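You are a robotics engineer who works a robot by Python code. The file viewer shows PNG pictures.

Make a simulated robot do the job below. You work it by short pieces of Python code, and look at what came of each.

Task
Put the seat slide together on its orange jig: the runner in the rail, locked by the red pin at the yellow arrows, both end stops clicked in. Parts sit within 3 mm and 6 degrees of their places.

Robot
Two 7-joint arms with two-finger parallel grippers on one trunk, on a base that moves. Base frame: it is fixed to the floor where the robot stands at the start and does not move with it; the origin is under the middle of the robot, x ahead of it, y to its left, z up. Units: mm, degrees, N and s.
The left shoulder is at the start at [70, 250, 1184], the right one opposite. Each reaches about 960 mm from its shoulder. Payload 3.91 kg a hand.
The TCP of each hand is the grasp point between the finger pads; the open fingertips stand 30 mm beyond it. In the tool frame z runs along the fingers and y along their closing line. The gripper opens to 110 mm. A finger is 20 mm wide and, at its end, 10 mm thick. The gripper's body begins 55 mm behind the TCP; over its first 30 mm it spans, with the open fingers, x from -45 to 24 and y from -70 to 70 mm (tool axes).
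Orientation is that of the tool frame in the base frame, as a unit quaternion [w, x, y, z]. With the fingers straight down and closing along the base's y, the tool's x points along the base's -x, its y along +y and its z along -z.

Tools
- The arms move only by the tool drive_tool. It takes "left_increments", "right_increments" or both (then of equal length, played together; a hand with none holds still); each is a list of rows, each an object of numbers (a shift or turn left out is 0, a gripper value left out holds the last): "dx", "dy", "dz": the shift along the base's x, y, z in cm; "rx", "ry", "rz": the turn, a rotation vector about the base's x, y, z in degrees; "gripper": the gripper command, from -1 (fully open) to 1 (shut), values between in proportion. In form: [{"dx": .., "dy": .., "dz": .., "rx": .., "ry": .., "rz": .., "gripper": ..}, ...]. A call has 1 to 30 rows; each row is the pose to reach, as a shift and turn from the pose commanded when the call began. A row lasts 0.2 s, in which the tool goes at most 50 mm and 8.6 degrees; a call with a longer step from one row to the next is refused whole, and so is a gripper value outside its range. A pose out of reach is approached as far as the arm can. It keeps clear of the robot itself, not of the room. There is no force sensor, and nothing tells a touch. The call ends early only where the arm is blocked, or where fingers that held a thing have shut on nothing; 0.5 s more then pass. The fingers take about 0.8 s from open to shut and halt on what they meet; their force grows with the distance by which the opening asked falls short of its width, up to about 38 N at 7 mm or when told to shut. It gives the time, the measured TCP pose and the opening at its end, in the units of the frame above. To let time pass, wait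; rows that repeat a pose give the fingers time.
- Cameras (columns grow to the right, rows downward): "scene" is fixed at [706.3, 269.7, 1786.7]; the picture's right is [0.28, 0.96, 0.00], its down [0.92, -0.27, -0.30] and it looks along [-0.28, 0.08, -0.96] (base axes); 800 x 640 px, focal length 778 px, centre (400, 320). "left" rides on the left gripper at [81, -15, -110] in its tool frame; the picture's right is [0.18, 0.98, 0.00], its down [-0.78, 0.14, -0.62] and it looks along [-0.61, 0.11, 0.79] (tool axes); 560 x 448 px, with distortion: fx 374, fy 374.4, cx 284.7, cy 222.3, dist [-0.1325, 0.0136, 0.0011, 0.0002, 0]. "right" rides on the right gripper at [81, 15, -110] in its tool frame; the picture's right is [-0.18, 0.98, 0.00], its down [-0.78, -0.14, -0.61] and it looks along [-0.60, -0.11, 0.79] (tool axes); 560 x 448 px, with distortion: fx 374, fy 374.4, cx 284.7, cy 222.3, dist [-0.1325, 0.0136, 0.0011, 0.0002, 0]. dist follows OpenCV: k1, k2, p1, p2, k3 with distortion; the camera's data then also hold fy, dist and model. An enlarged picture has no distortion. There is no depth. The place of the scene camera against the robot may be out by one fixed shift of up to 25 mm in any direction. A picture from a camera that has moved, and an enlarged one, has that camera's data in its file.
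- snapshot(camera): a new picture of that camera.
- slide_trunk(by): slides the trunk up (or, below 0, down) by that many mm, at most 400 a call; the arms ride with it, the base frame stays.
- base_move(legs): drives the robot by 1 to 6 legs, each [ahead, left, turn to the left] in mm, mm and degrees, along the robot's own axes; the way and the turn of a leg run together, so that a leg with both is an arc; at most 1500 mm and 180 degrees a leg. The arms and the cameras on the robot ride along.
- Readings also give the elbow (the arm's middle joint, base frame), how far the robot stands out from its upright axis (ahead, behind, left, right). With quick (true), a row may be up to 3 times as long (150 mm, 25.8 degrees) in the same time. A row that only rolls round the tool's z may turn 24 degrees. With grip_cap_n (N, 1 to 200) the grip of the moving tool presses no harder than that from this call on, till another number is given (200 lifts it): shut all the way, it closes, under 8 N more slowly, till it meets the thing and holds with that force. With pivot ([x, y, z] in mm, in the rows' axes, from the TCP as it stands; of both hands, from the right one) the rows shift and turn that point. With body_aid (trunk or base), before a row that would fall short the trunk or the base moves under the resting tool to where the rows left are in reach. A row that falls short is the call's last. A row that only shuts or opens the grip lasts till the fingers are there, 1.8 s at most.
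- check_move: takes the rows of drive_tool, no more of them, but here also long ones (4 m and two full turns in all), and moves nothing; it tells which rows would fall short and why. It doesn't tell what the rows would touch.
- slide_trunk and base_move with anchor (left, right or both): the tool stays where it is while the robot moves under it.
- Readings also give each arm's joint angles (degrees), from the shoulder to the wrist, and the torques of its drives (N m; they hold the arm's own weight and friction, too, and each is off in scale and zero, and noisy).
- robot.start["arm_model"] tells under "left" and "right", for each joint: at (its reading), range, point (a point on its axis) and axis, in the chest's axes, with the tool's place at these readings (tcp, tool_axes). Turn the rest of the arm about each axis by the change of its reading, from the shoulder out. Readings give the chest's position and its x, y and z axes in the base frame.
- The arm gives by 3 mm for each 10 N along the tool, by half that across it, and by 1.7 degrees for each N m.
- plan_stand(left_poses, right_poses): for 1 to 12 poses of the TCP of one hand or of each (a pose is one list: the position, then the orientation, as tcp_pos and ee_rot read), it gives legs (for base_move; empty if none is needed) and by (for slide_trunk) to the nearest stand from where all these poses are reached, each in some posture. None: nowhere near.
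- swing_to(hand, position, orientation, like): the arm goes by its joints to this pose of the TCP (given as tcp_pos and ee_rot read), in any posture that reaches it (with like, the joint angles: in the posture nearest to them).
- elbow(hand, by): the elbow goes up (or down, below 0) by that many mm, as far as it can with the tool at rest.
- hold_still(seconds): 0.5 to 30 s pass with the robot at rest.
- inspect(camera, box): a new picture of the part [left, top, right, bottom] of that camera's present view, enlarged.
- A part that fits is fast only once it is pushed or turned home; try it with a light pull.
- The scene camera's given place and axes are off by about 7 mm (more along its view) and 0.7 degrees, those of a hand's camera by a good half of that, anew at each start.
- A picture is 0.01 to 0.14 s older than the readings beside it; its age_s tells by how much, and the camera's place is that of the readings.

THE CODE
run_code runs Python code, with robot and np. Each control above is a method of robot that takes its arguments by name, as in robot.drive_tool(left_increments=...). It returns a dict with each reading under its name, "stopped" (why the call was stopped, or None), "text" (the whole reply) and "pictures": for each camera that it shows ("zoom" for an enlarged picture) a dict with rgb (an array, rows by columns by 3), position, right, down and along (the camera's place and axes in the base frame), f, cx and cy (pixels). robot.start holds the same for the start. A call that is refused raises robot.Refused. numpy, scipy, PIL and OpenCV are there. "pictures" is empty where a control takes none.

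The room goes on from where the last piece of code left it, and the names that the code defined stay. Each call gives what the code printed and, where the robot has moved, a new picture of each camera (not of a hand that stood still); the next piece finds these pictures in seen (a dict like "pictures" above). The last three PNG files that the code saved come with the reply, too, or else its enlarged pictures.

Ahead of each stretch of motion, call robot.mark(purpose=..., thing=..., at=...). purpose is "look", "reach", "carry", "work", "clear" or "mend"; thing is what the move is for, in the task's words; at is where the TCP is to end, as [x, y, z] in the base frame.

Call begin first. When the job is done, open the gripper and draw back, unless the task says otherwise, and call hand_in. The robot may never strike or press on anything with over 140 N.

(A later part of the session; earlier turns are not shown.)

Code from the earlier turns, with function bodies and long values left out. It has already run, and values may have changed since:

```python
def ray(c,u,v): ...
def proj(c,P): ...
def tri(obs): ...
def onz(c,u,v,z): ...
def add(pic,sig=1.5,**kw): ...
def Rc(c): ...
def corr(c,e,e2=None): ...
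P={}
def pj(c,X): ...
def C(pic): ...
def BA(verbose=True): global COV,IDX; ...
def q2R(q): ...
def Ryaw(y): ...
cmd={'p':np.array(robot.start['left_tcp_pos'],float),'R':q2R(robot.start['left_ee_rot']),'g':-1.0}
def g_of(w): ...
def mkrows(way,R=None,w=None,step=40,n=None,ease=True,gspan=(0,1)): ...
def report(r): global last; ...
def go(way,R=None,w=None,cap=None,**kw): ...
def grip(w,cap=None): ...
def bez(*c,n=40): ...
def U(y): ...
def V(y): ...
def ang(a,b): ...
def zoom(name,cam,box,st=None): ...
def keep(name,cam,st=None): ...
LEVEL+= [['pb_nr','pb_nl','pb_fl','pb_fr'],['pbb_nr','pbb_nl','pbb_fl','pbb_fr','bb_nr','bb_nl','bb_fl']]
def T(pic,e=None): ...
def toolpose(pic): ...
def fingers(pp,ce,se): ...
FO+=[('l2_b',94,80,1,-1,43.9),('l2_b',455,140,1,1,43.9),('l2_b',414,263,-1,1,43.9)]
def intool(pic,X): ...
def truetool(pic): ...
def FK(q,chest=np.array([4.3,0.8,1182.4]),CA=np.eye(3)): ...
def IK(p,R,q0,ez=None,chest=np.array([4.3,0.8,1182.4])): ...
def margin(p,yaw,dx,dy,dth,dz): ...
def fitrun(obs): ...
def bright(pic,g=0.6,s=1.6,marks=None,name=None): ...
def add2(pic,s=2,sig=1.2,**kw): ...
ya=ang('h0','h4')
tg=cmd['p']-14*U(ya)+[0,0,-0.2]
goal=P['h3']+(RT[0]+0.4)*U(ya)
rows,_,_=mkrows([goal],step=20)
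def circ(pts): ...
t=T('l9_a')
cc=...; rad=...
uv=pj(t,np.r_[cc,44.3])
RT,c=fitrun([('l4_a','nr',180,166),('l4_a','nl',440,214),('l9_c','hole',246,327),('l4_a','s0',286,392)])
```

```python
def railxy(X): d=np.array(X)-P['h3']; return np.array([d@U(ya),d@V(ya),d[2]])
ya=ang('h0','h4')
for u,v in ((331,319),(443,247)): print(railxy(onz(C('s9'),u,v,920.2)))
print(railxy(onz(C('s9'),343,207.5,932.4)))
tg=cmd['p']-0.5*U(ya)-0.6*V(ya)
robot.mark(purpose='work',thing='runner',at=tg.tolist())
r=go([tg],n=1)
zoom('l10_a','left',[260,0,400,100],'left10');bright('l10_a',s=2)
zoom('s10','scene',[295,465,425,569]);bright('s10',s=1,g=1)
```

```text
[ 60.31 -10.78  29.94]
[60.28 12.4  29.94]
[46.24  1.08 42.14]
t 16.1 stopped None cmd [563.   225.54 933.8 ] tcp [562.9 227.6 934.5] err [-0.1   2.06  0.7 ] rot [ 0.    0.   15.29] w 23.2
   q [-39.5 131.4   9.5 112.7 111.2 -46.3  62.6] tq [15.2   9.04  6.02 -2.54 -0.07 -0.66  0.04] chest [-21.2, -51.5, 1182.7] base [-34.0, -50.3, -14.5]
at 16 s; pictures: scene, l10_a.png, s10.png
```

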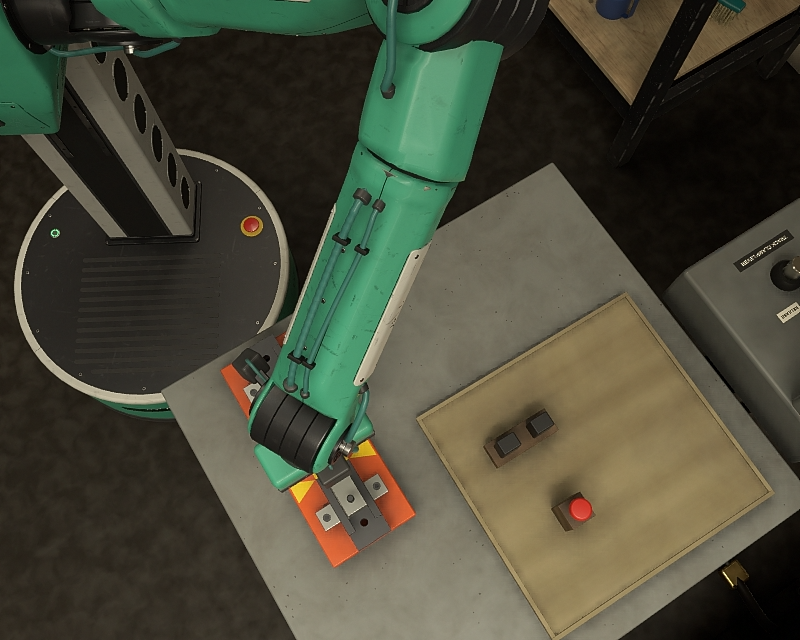

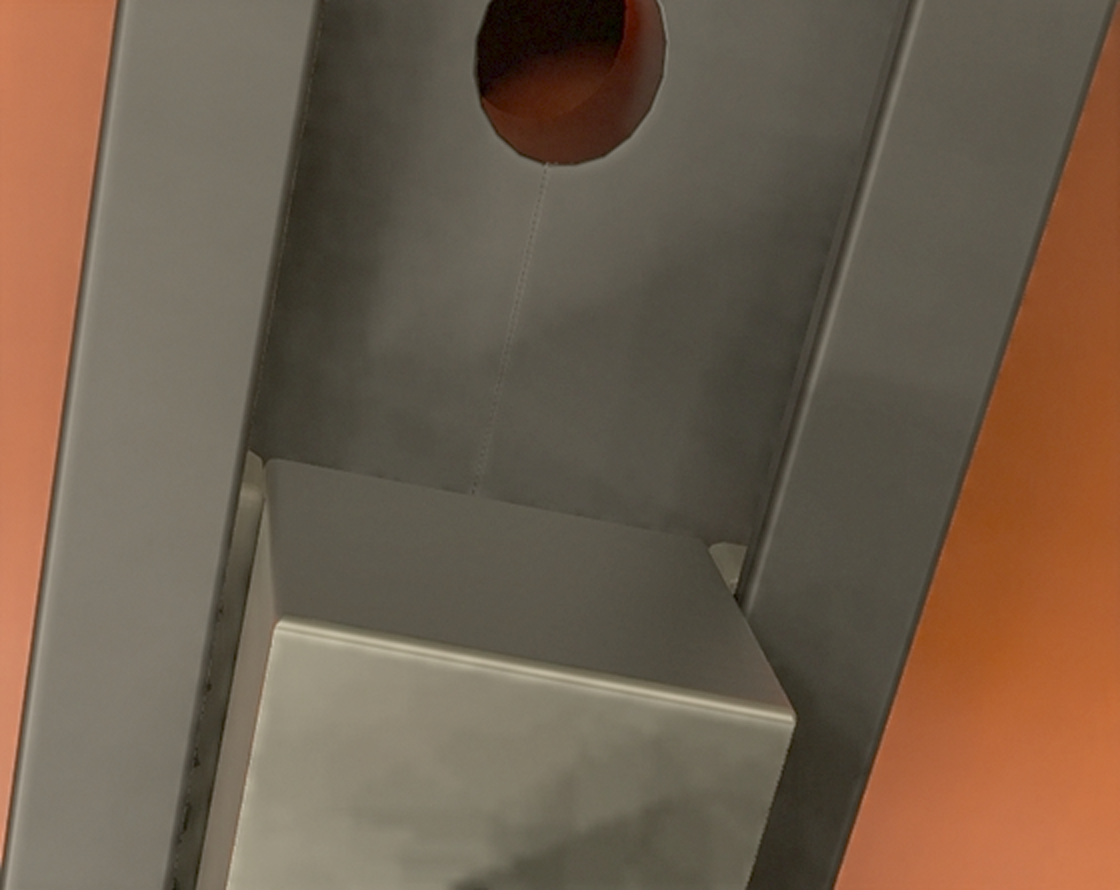

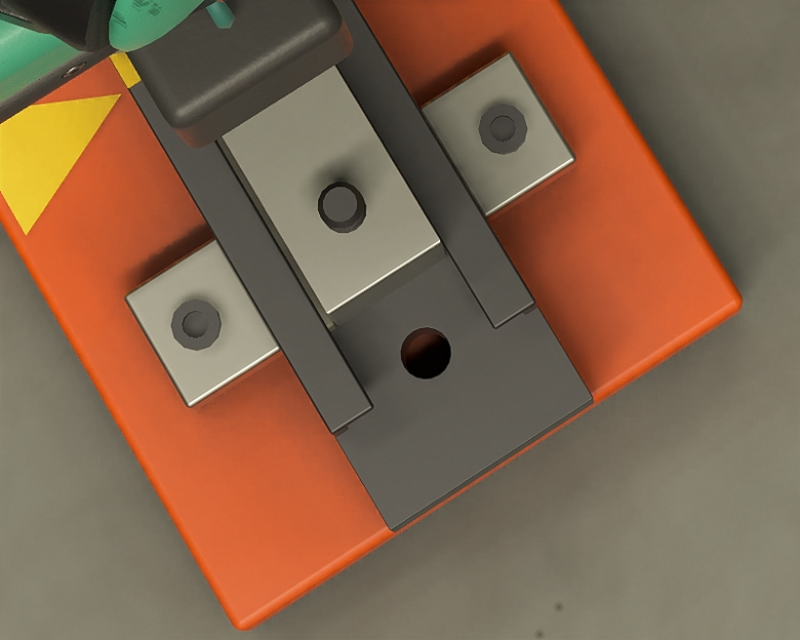

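```python
robot.mark(purpose='clear',thing='runner',at=(cmd['p']+[0,0,30]).tolist())
r=robot.drive_tool(left_increments=[dict(gripper=g_of(46))]);cmd['g']=g_of(46);report(r)
tg=P['pin'].copy();tg[2]=945.5
print('block top',P['pb_nr'][2],'block centre',(P['pb_nr']+P['pb_fl']+P['pb_nl']+P['pb_fr'])/4)
way=bez(cmd['p']+[0,0,90],cmd['p']+[10,20,90],tg+[-10,-20,80],tg+[0,0,80],tg)
rows,_,_=mkrows(way,w=50);ck=robot.check_move(left_increments=rows)['text'];print(ck,len(rows))
print(np.array([[x['dx'],x['dy'],x['dz']] for x in rows])*10+cmd['p'])
if ck.startswith('every'):
    robot.mark(purpose='reach',thing='red pin',at=tg.tolist())
    r=go(way,w=50)
    zoom('l11_a','left',[215,110,395,280],'left11');bright('l11_a',s=2,g=0.7)
    zoom('s11','scene',[265,405,395,525]);bright('s11',s=1.4,g=0.6)
    print(toolpose('l11_a'))
```

```text
t 16.9 stopped None cmd [563.   225.54 933.8 ] tcp [562.2 229.2 933.9] err [-0.8   3.66  0.1 ] rot [ 0.02  0.11 15.29] w 46.2
   q [-39.7 131.3   9.5 112.5 111.4 -46.4  62.3] tq [15.72 10.41  6.98 -3.24 -0.08  0.07  0.16] chest [-21.6, -51.3, 1182.7] base [-34.1, -50.2, -14.5]
block top 910.9713599731803 block centre [702.05 476.13 910.97]
every row is in reach 13
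[[ 563.33  226.18  953.16]
 [ 565.48  230.18  974.22]
 [ 572.68  243.33  994.56]
 [ 585.86  267.16 1007.76]
 [ 602.43  297.01 1015.07]
 [ 620.9   330.21 1018.57]
 [ 640.02  364.56 1019.3 ]
 [ 658.55  397.86 1017.41]
 [ 675.34  428.07 1012.37]
 [ 689.24  453.18 1002.59]
 [ 698.14  469.4   985.39]
 [ 701.1   474.88  964.84]
 [ 701.55  475.75  945.5 ]]
t 20.5 stopped None cmd [701.55 475.75 945.5 ] tcp [699.7 476.8 948.2] err [-1.85  1.05  2.7 ] rot [ 0.13  0.1  15.29] w 49.3
   q [-52.1 120.3  15.4  66.5 126.2 -63.5  15.6] tq [17.63 13.25  7.09 -5.42 -0.09 -0.1   0.16] chest [-21.7, -49.3, 1183.2] base [-34.0, -50.3, -14.5]
(array([702.13, 475.75, 945.64]), array([ 0.02,  0.12, 15.32]))
at 21 s; pictures: scene, left, l11_a.png, s11.png
```

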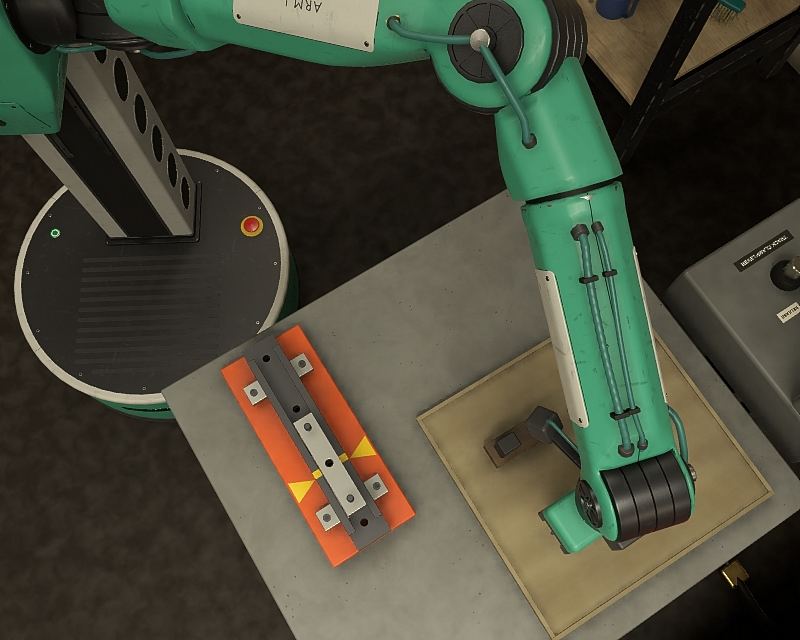

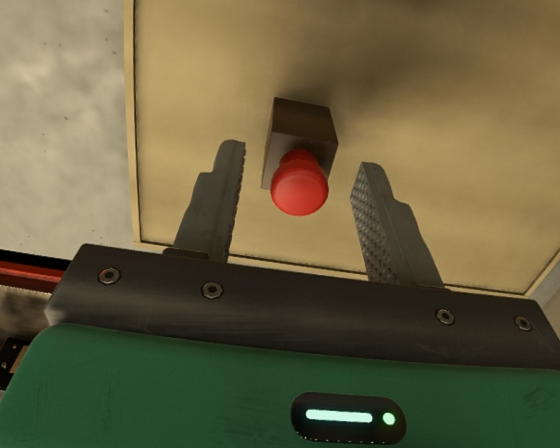

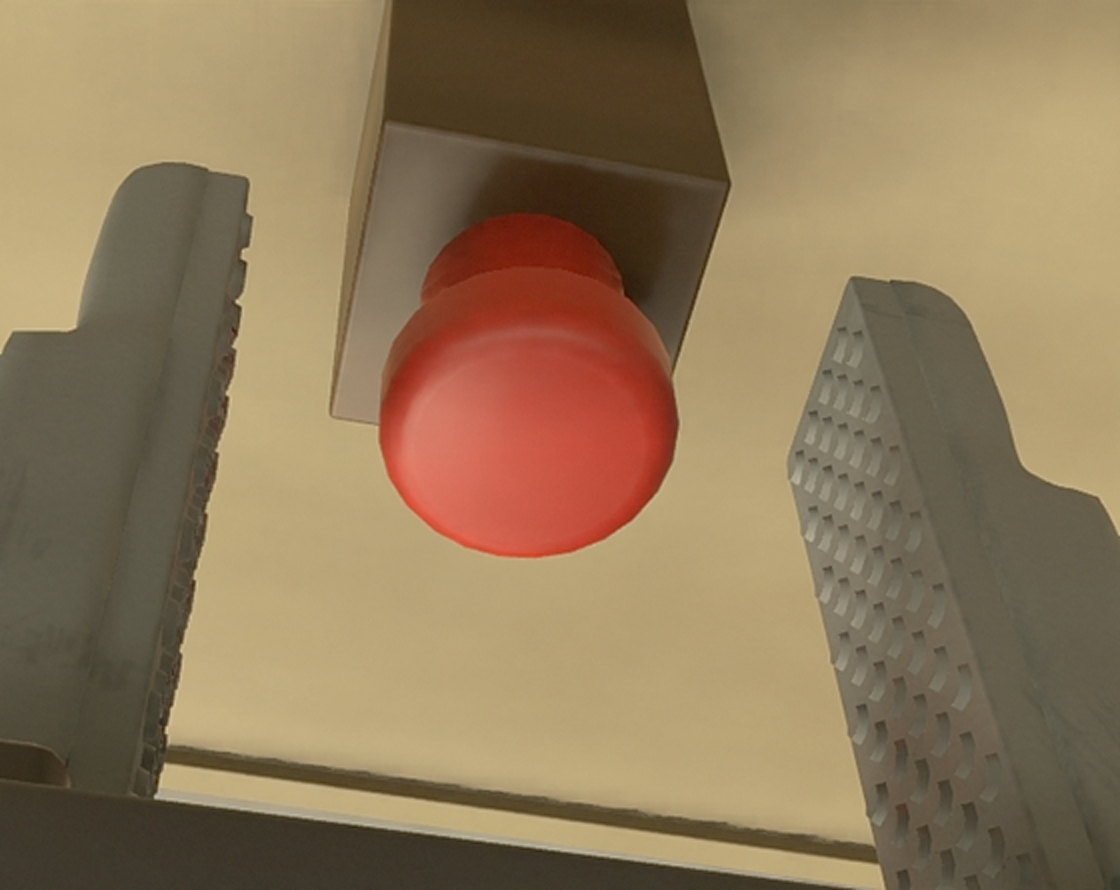

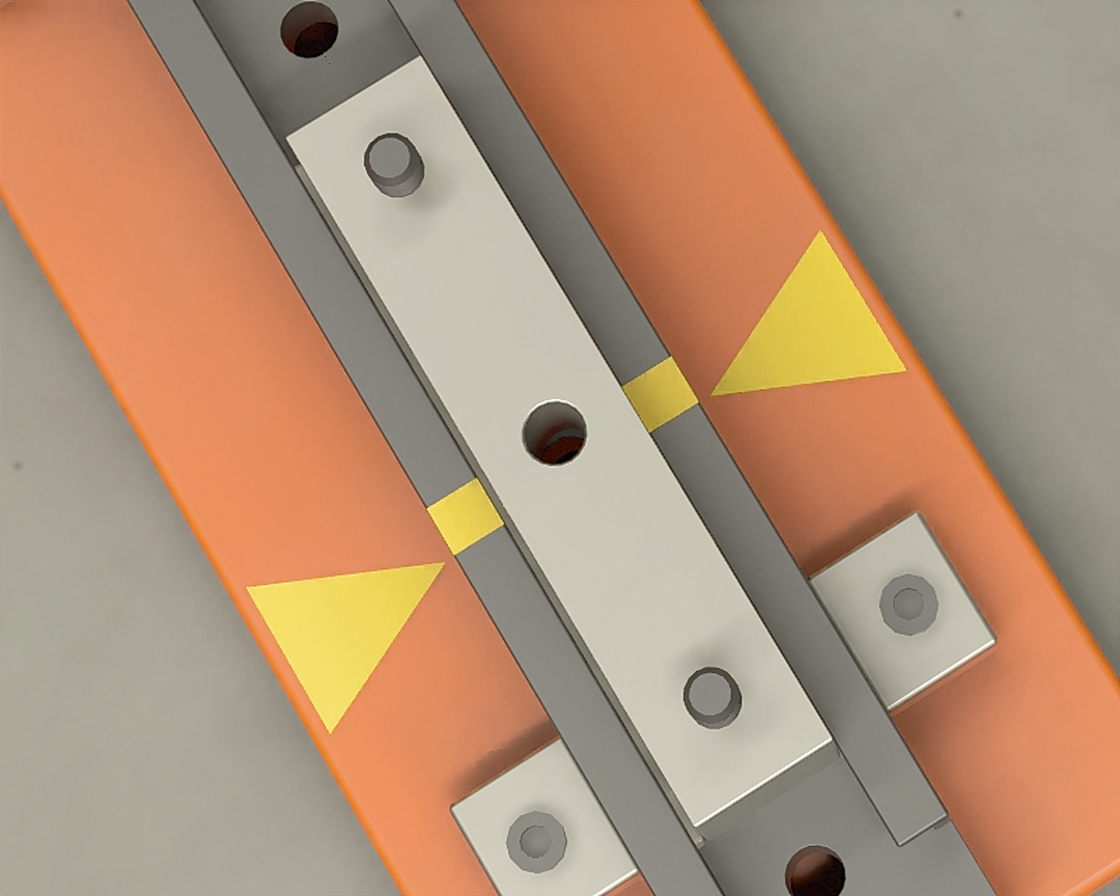

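```python
RH=onz(C('s11'),555/1.4-.14,432.3/1.4-.14,920.26);print('runner hole',RH,railxy(RH))
for u,v in ((287,138),(421,57),(697,826),(833,740)): print(railxy(onz(C('s11'),u/1.4-.14,v/1.4-.14,920.26)))
add2('l11_a',pb_nr=(385,121),pb_nl=(731,183),pb_fr=(329,416))
add2('l11_a',sig=2,pin=(528,449))
FO+=[('l11_a',249/2-.25,177/2-.25,1,-1,49.3),('l11_a',850/2-.25,276/2-.25,1,1,49.3),('l11_a',786/2-.25,463/2-.25,-1,1,49.3)]
BA(('pb','pin','h3'))
t=T('l11_a');zb=intool('l11_a',P['pb_nr'])[2]
print('pin',intool('l11_a',P['pin']),'block',intool('l11_a',(P['pb_nr']+P['pb_fl']+P['pb_nl']+P['pb_fr'])/4))
print('neck',circ([onz(t,u/2-.25,v/2-.25,zb) for u,v in ((421,300),(428,268),(449,240),(483,219),(522,212),(563,219),(598,240),(620,270))]))
zc=intool('l11_a',P['pin'])[2]+1.2
print('cap',circ([onz(t,u/2-.25,v/2-.25,zc) for u,v in ((379,430),(390,478),(425,523),(480,552),(530,557),(580,548),(632,520),(668,474),(679,425))]))
print(truetool('l11_a'))
```

```text
runner hole [573.6  230.22 920.26] [-0.95  0.97 30.  ]
[-60.36 -10.77  30.  ]
[-60.25  12.53  30.  ]
[ 58.93 -10.52  30.  ]
[59.07 12.59 30.  ]
  res pin l11_a [-0.02 -4.53]
  res pin l1_pin [0.63 5.82]
cost 42.5023779087614 204
scene [ 4.02 -4.81 -1.91  0.49  0.05  0.67] [2.28 3.3  0.81 0.21 0.14 0.07]
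left [-5.08  1.59 -3.2   0.06 -0.54  0.15] [0.32 0.33 0.32 0.11 0.1  0.07]
right [-0.21  1.85  0.6  -0.17 -0.07  0.18] [1.5  1.8  1.67 0.23 0.2  0.22]
left0 [-0.08  0.21  0.07 -0.05  0.02 -0.05]
left1 [ 0.07 -0.4   0.04  0.08  0.   -0.  ]
left11 [ 0.53 -0.26 -0.12  0.03  0.08  0.02]
left2 [-0.22  0.29  0.   -0.04 -0.05 -0.01]
left4 [ 0.22  0.02 -0.37  0.02 -0.01  0.16]
left5 [-0.49  0.07 -0.31  0.02 -0.05 -0.05]
left6 [ 0.4   0.13  0.54 -0.04  0.04  0.04]
left7 [-0.1   0.07  0.46 -0.04 -0.02  0.  ]
left9 [-0.26 -0.24 -0.24  0.05 -0.07  0.02]
right0 [-0.01  0.06  0.01 -0.02 -0.01  0.02]
h3 [574.83 229.48 890.32] [0.41 0.39 0.68]
pb_fl [712.88 493.93 910.98] [0.39 0.36 0.53]
pb_fr [720.19 465.17 910.97] [0.36 0.34 0.53]
pb_nl [684.31 486.75 910.95] [0.33 0.33 0.52]
pb_nr [691.58 458.   910.98] [0.33 0.31 0.52]
pbb_fl [712.68 493.74 867.19] [0.59 0.45 0.59]
pbb_fr [720.42 465.09 867.19] [0.4  0.39 0.59]
pbb_nl [684.41 486.6  867.19] [0.41 0.39 0.58]
pbb_nr [691.66 457.97 867.16] [0.37 0.35 0.59]
pin [701.93 475.68 932.92] [0.4  0.35 0.63]
pin [-0.28 -0.71 12.62] block [-0.72 -0.55 34.57]
neck (array([-0.63, -0.55]), np.float64(8.96999293124788))
cap (array([-0.82, -0.51]), np.float64(11.808310675321666))
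(array([701.51, 476.27, 945.54]), array([ 0.09,  0.16, 15.36]))
at 21 s; pictures: none, as the robot has not moved
```

```python
tg=cmd['p']+0.6*U(ya)-0.5*V(ya)
robot.mark(purpose='reach',thing='red pin',at=tg.tolist())
d=(tg-cmd['p'])/10
r=robot.drive_tool(left_increments=[dict(dx=d[0],dy=d[1],dz=d[2],gripper=g_of(32)),dict(dx=d[0],dy=d[1],dz=d[2],gripper=1.0)])
cmd['p']=tg;cmd['g']=1.0;report(r)
zoom('l12_a','left',[215,90,395,260],'left12');bright('l12_a',s=2,g=0.7)
if 20<r['left_width']<26:
    tg=P['h3']-0.5*U(ya)+0.5*V(ya);tg[2]=920.3+34.5+44+12
    p0=cmd['p'].copy();up=p0+[0,0,46]
    sv=cmd['p'];cmd['p']=up;way=[up]+bez(up+[0,0,45],up+[-15,-30,45],tg+[20,40,25],tg+[0,0,20],tg);cmd['p']=sv
    rows,_,_=mkrows(way,step=36);ck=robot.check_move(left_increments=rows)['text'];print(ck,len(rows))
    print(np.array([[x['dx'],x['dy'],x['dz']] for x in rows])*10+cmd['p'])
```

```text
t 21.5 stopped None cmd [702.26 475.43 945.5 ] tcp [701.8 477.8 946.5] err [-0.46  2.37  1.  ] rot [-0.26 -0.2  15.29] w 21.8
   q [-52.1 120.1  15.6  66.5 126.3 -63.3  15.5] tq [16.79 13.06  7.14 -5.42 -0.15 -0.01  0.15] chest [-21.7, -49.2, 1183.2] base [-34.0, -50.3, -14.5]
every row is in reach 14
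[[ 702.26  475.43  962.02]
 [ 702.26  475.43  980.22]
 [ 701.84  474.59 1001.38]
 [ 694.72  460.8  1019.76]
 [ 682.01  436.41 1027.7 ]
 [ 667.4   408.46 1031.29]
 [ 651.91  378.88 1032.85]
 [ 636.41  349.27 1033.15]
 [ 621.69  321.14 1032.56]
 [ 608.39  295.7  1031.27]
 [ 596.87  273.63 1029.28]
 [ 587.17  254.98 1026.47]
 [ 579.09  239.35 1021.96]
 [ 574.22  229.84 1010.8 ]]
at 22 s; pictures: scene, left, l12_a.png
```

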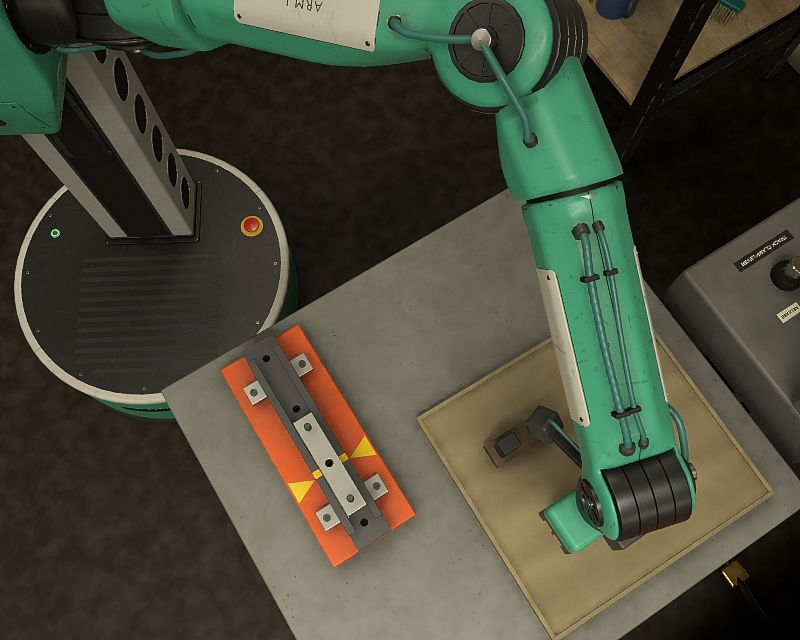

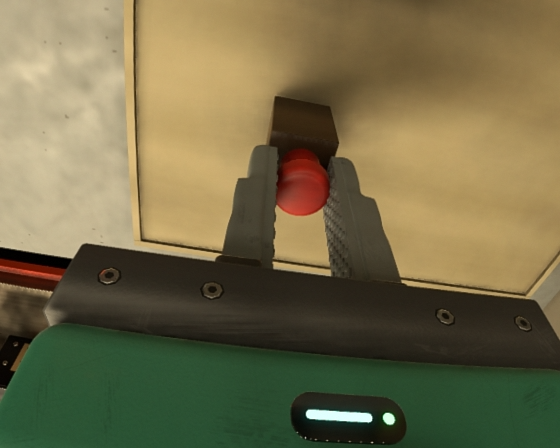

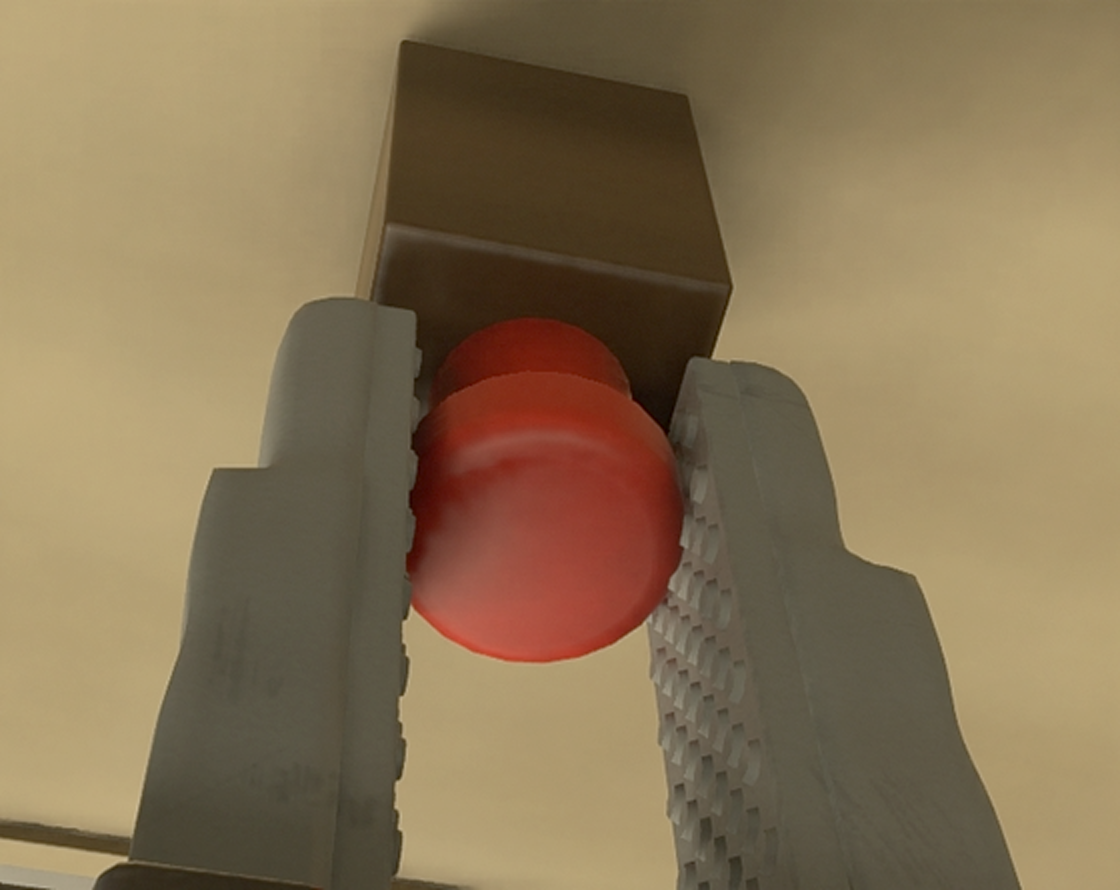

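```python
robot.mark(purpose='carry',thing='red pin',at=[tg[0],tg[1],955.])
r=go(way,step=36)
zoom('l13_a','left',[215,90,395,260],'left13');bright('l13_a',s=2,g=0.7)
zoom('l13_b','left',[265,85,355,165],'left13');bright('l13_b',s=2,g=0.7)
zoom('l13_c','left',[210,0,410,215],'left13');bright('l13_c',s=2,g=0.7)
print(toolpose('l13_a'))
```

```text
t 24.9 stopped None cmd [ 574.22  229.84 1010.8 ] tcp [ 572.8  230.1 1011.8] err [-1.42  0.26  1.  ] rot [-0.26 -0.2  15.29] w 21.7
   q [-30.  130.4  10.7 111.3 117.5 -56.4  57.7] tq [14.92 11.26  7.77 -4.29 -0.05  0.03  0.14] chest [-22.7, -50.8, 1182.6] base [-34.0, -50.3, -14.5]
(array([ 573.94,  229.75, 1012.36]), array([-0.15, -0.21, 15.28]))
at 25 s; pictures: scene, left, l13_a.png, l13_b.png, l13_c.png
```

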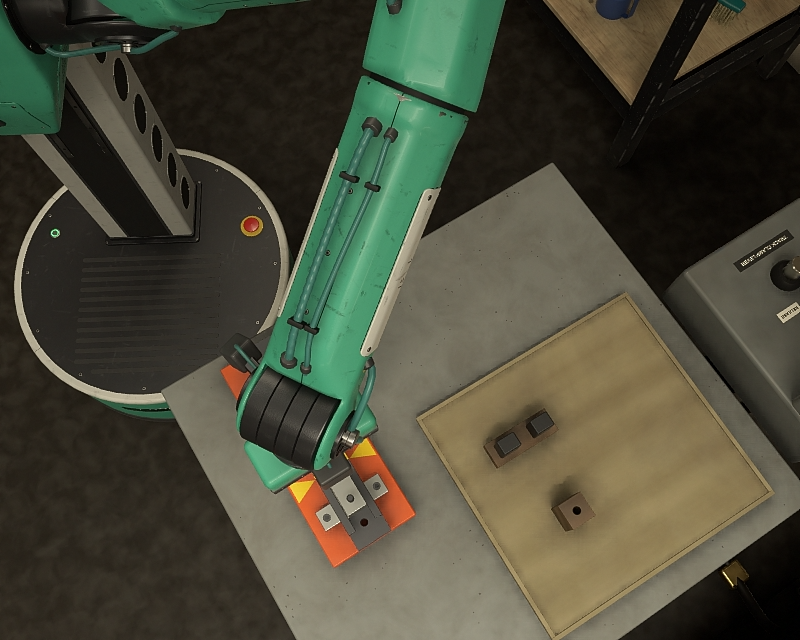

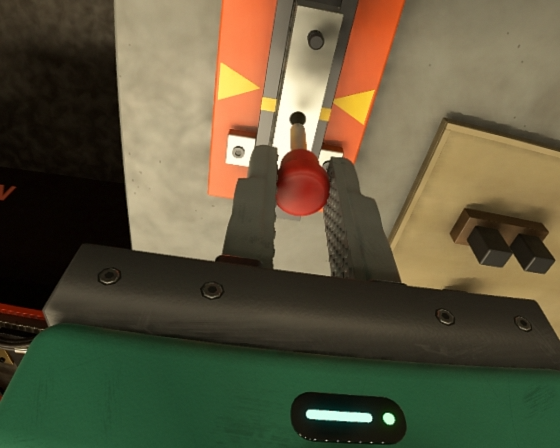

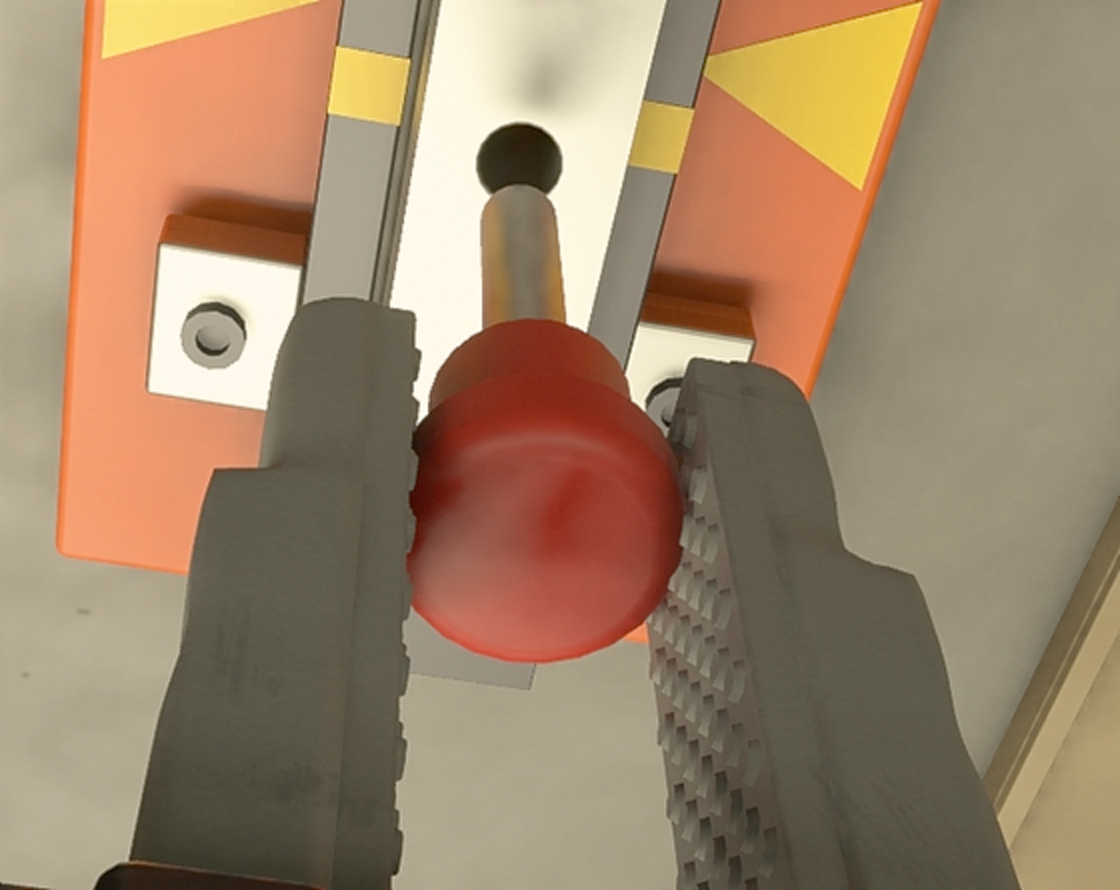

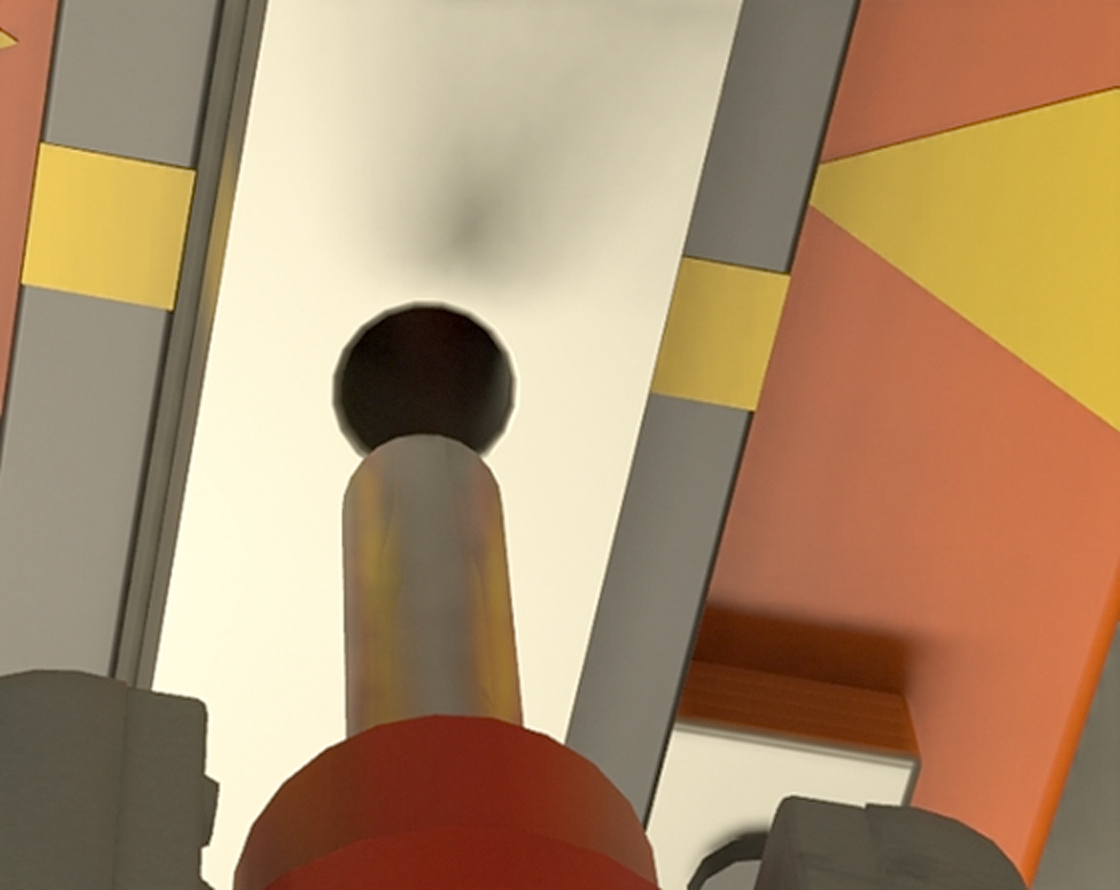

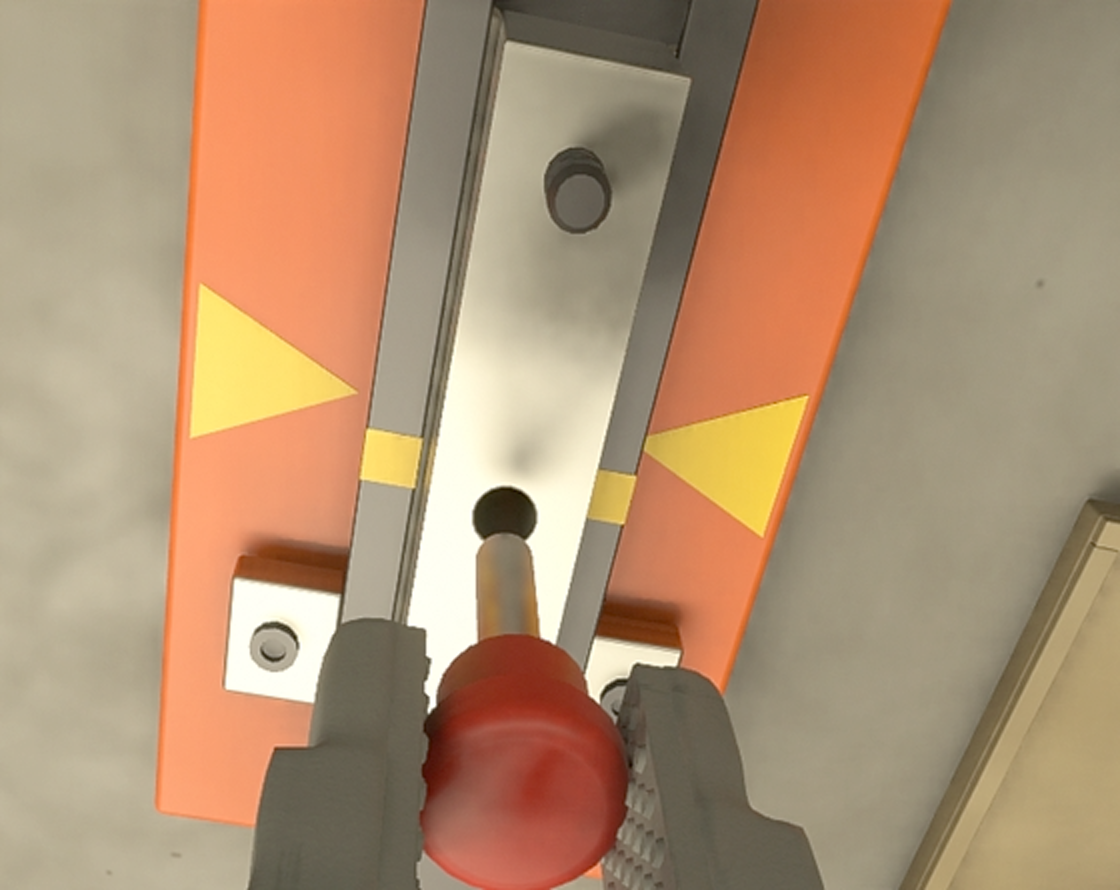

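```python
def add14(pic,**kw): add2(pic,s=1.4,sig=1.2,**kw)
add14('s11',q_hole=(555,432.3),q_nr=(287,138),q_nl=(421,57),q_fr=(697,826),q_fl=(833,740),bolt_fr=(536,841))
add2('l13_b',q_hole=(424.5,386),yel_r=(108,227),yel_l=(719.5,334))
add2('l13_c',sig=0.7,q_nr=(503.5,40),q_nl=(690,78),arr_r=(358,393),arr_rn=(200.5,283.5),arr_rf=(190.5,438),arr_ln=(809,395),arr_lf=(762,537))
add2('l13_a',bolt_fr=(213,337.5),rail_fl=(531,689))
LEVEL.append(['q_hole','q_nr','q_nl','q_fr','q_fl']);LEVEL[2].append('bolt_fr')
BA(('q_','h3'))
print('runner hole vs h3',railxy(P['q_hole']))
for n in ('q_hole','h3'): print(n,intool('l13_b',P[n]))
print(truetool('l13_b'))
def cz(pic,pts,z,s=2): return circ([onz(T(pic),(u+.5)/s-.5,(v+.5)/s-.5,z) for u,v in pts])
print('neck',cz('l13_b',((237,882),(250,828),(299,765),(363,731),(440,714),(515,724),(580,757),(628,805),(655,870)),34.6))
print('cap',cz('l13_a',((411,596),(450,637),(490,657),(535,662),(580,655),(625,633),(665,592),(683,535)),13.8))
for z in (68,70,72,74,76,78): print(z,cz('l13_b',((343,505),(350,479),(368,454),(395,438),(425,434),(455,439),(480,457),(496,481),(501,503)),z))
```

```text
res pin l11_a [-0.1  -4.55]
  res yel_l l13_b [-2.43 -0.59]
  res pin l1_pin [0.61 5.67]
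  res yel_l l_rail [2.16 0.03]
  res yel_l s_mid [ 4.76 -1.77]
cost 57.68690517981894 228
scene [ 3.28 -3.02 -1.95  0.6   0.09  0.63] [2.12 2.99 0.78 0.19 0.13 0.07]
left [-4.94  1.71 -3.21  0.1  -0.58  0.13] [0.3  0.32 0.32 0.11 0.1  0.07]
right [-0.2   1.98  0.61 -0.22 -0.03  0.11] [1.49 1.83 1.65 0.24 0.2  0.21]
left0 [-0.1   0.27  0.15 -0.07  0.04 -0.08]
left1 [ 0.08 -0.41  0.02  0.07  0.01 -0.01]
left11 [ 0.5  -0.25 -0.12  0.03  0.08  0.02]
left13 [ 0.12 -0.66 -0.2   0.15 -0.05  0.05]
left2 [-0.23  0.26 -0.03 -0.04 -0.05 -0.02]
left4 [ 0.23  0.1  -0.36  0.01  0.01  0.14]
left5 [-0.49  0.16 -0.25  0.   -0.06 -0.05]
left6 [ 0.4   0.22  0.61 -0.06  0.04  0.04]
left7 [-0.11  0.17  0.53 -0.06 -0.02  0.  ]
left9 [-0.31 -0.1  -0.21  0.02 -0.06  0.01]
right0 [-0.01  0.06  0.01 -0.02 -0.    0.01]
h3 [575.   229.49 890.51] [0.4  0.38 0.6 ]
q_fl [628.72 257.07 920.21] [0.38 0.35 0.75]
q_fr [634.64 234.74 920.21] [0.39 0.35 0.75]
q_hole [574.02 229.93 920.22] [0.34 0.28 0.74]
q_nl [513.59 225.57 920.21] [0.31 0.31 0.74]
q_nr [519.73 202.92 920.21] [0.32 0.31 0.75]
runner hole vs h3 [-0.83  0.68 29.71]
q_hole [-0.94  0.61 91.67]
h3 [ -1.73   0.02 121.39]
(array([ 573.1 ,  229.35, 1011.89]), array([-0.18, -0.06, 15.21]))
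neck (array([-0.4 ,  0.04]), np.float64(8.85549921831691))
cap (array([-1.02,  0.34]), np.float64(11.354081621703074))
68 (array([ 2.41, -0.76]), np.float64(3.7956414867964896))
70 (array([ 1.55, -0.55]), np.float64(3.8374487180874826))
72 (array([ 0.68, -0.33]), np.float64(3.8792559493784773))
74 (array([-0.18, -0.12]), np.float64(3.9210631806694645))
76 (array([-1.04,  0.09]), np.float64(3.96287041196046))
78 (array([-1.9,  0.3]), np.float64(4.004677643251449))
at 25 s; pictures: none, as the robot has not moved
```

```python
tg=cmd['p']+0.6*U(ya)+0.3*V(ya)+[0,0,-13]
robot.mark(purpose='carry',thing='red pin',at=[tg[0],tg[1],955.])
r=go([tg],n=3)
zoom('l14_b','left',[265,85,355,165],'left14');bright('l14_b',s=2,g=0.7)
zoom('l14_c','left',[210,0,410,215],'left14');bright('l14_c',s=2,g=0.7)
print(toolpose('l14_b'))
```

```text
t 26.0 stopped None cmd [574.72 230.28 997.8 ] tcp [572.  230.3 999. ] err [-2.72  0.02  1.2 ] rot [-0.26 -0.2  15.29] w 21.7
   q [-31.6 130.3  10.5 111.4 116.4 -54.8  58.2] tq [14.69 10.95  6.88 -4.2  -0.17  0.04  0.1 ] chest [-22.6, -51.0, 1182.6] base [-34.0, -50.3, -14.5]
(array([573.21, 230.26, 997.88]), array([-0.19, -0.16, 15.22]))
at 26 s; pictures: scene, left, l14_b.png, l14_c.png
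```

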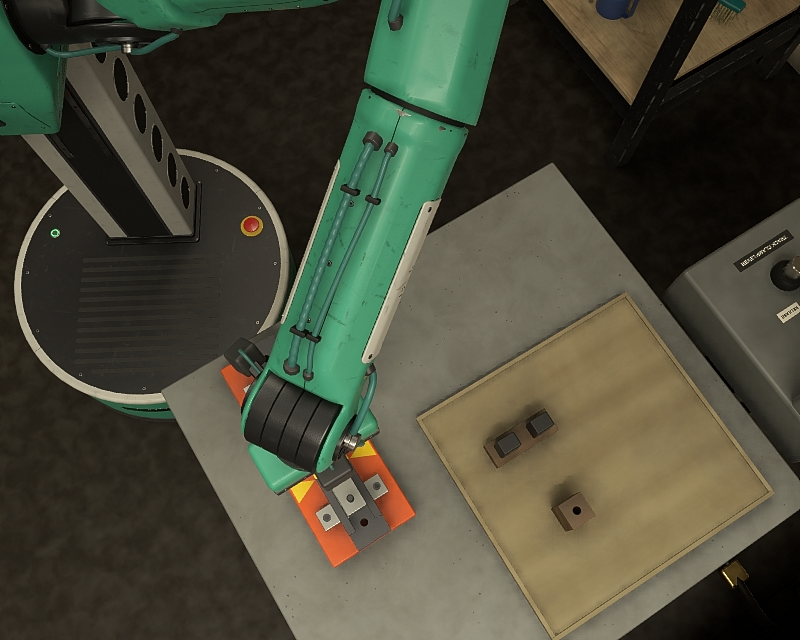

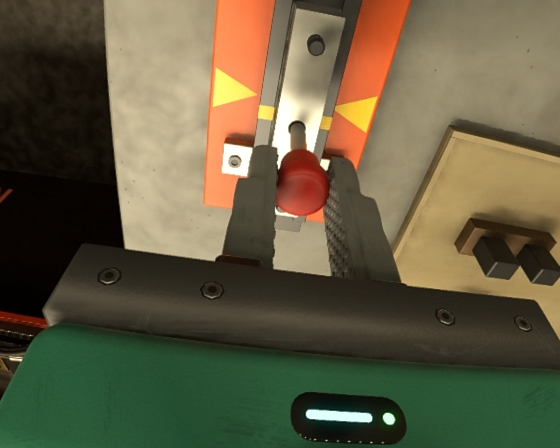

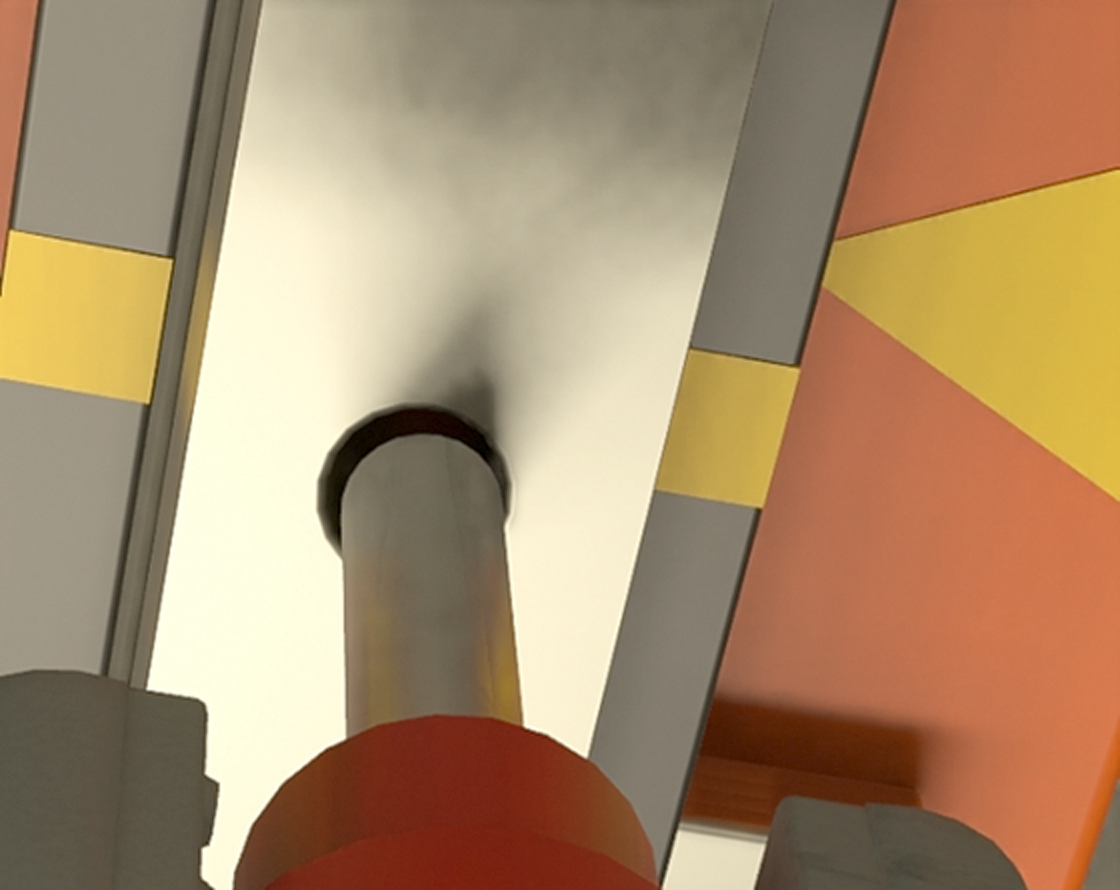

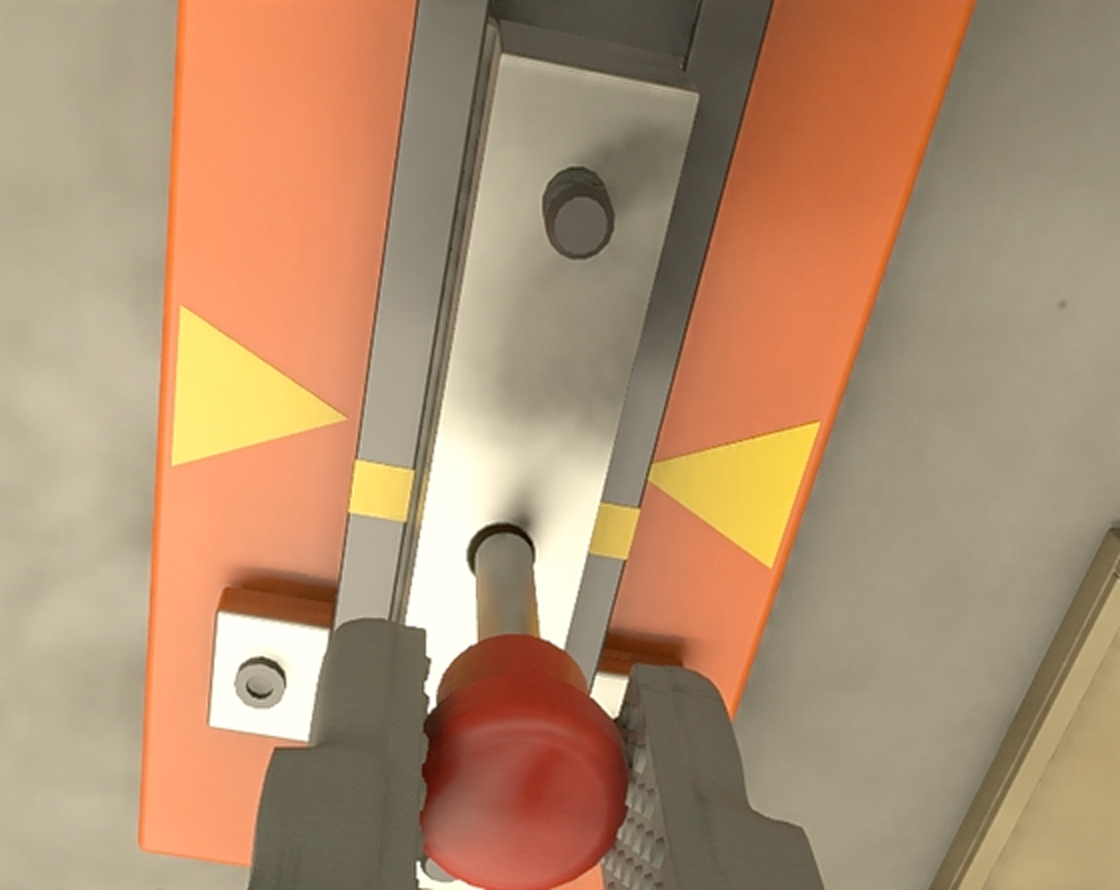

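```python
print(cz('l14_b',((317,490),(325,455),(347,427),(380,409),(418,403),(456,411),(487,432),(505,462),(511,497),(338,550)),77.7))
robot.mark(purpose='work',thing='red pin',at=[tg[0],tg[1],954.])
w1=cmd['p']+0.35*U(ya)-0.15*V(ya)+[0,0,-4]
w2=cmd['p']+1.1*U(ya)-0.7*V(ya)+[0,0,-28]
r=go([w1,w2],n=6)
zoom('l15_b','left',[265,85,355,165],'left15');bright('l15_b',s=2,g=0.7)
zoom('l15_c','left',[210,0,410,215],'left15');bright('l15_c',s=2,g=0.7)
print(toolpose('l15_b'))
```

```text
(array([-1.11, -0.29]), np.float64(4.889730284405305))
t 27.5 stopped None cmd [575.96 229.9  969.8 ] tcp [574.3 231.3 971.1] err [-1.66  1.4   1.3 ] rot [-0.24 -0.08 15.29] w 21.7
   q [-35.4 130.4  10.7 110.9 114.6 -51.8  59.1] tq [15.78 11.66  7.38 -4.05 -0.35  0.26  0.2 ] chest [-22.7, -51.1, 1182.6] base [-34.1, -50.3, -14.5]
(array([575.01, 230.4 , 970.89]), array([-0.08, -0.01, 15.15]))
at 28 s; pictures: scene, left, l15_b.png, l15_c.png
```

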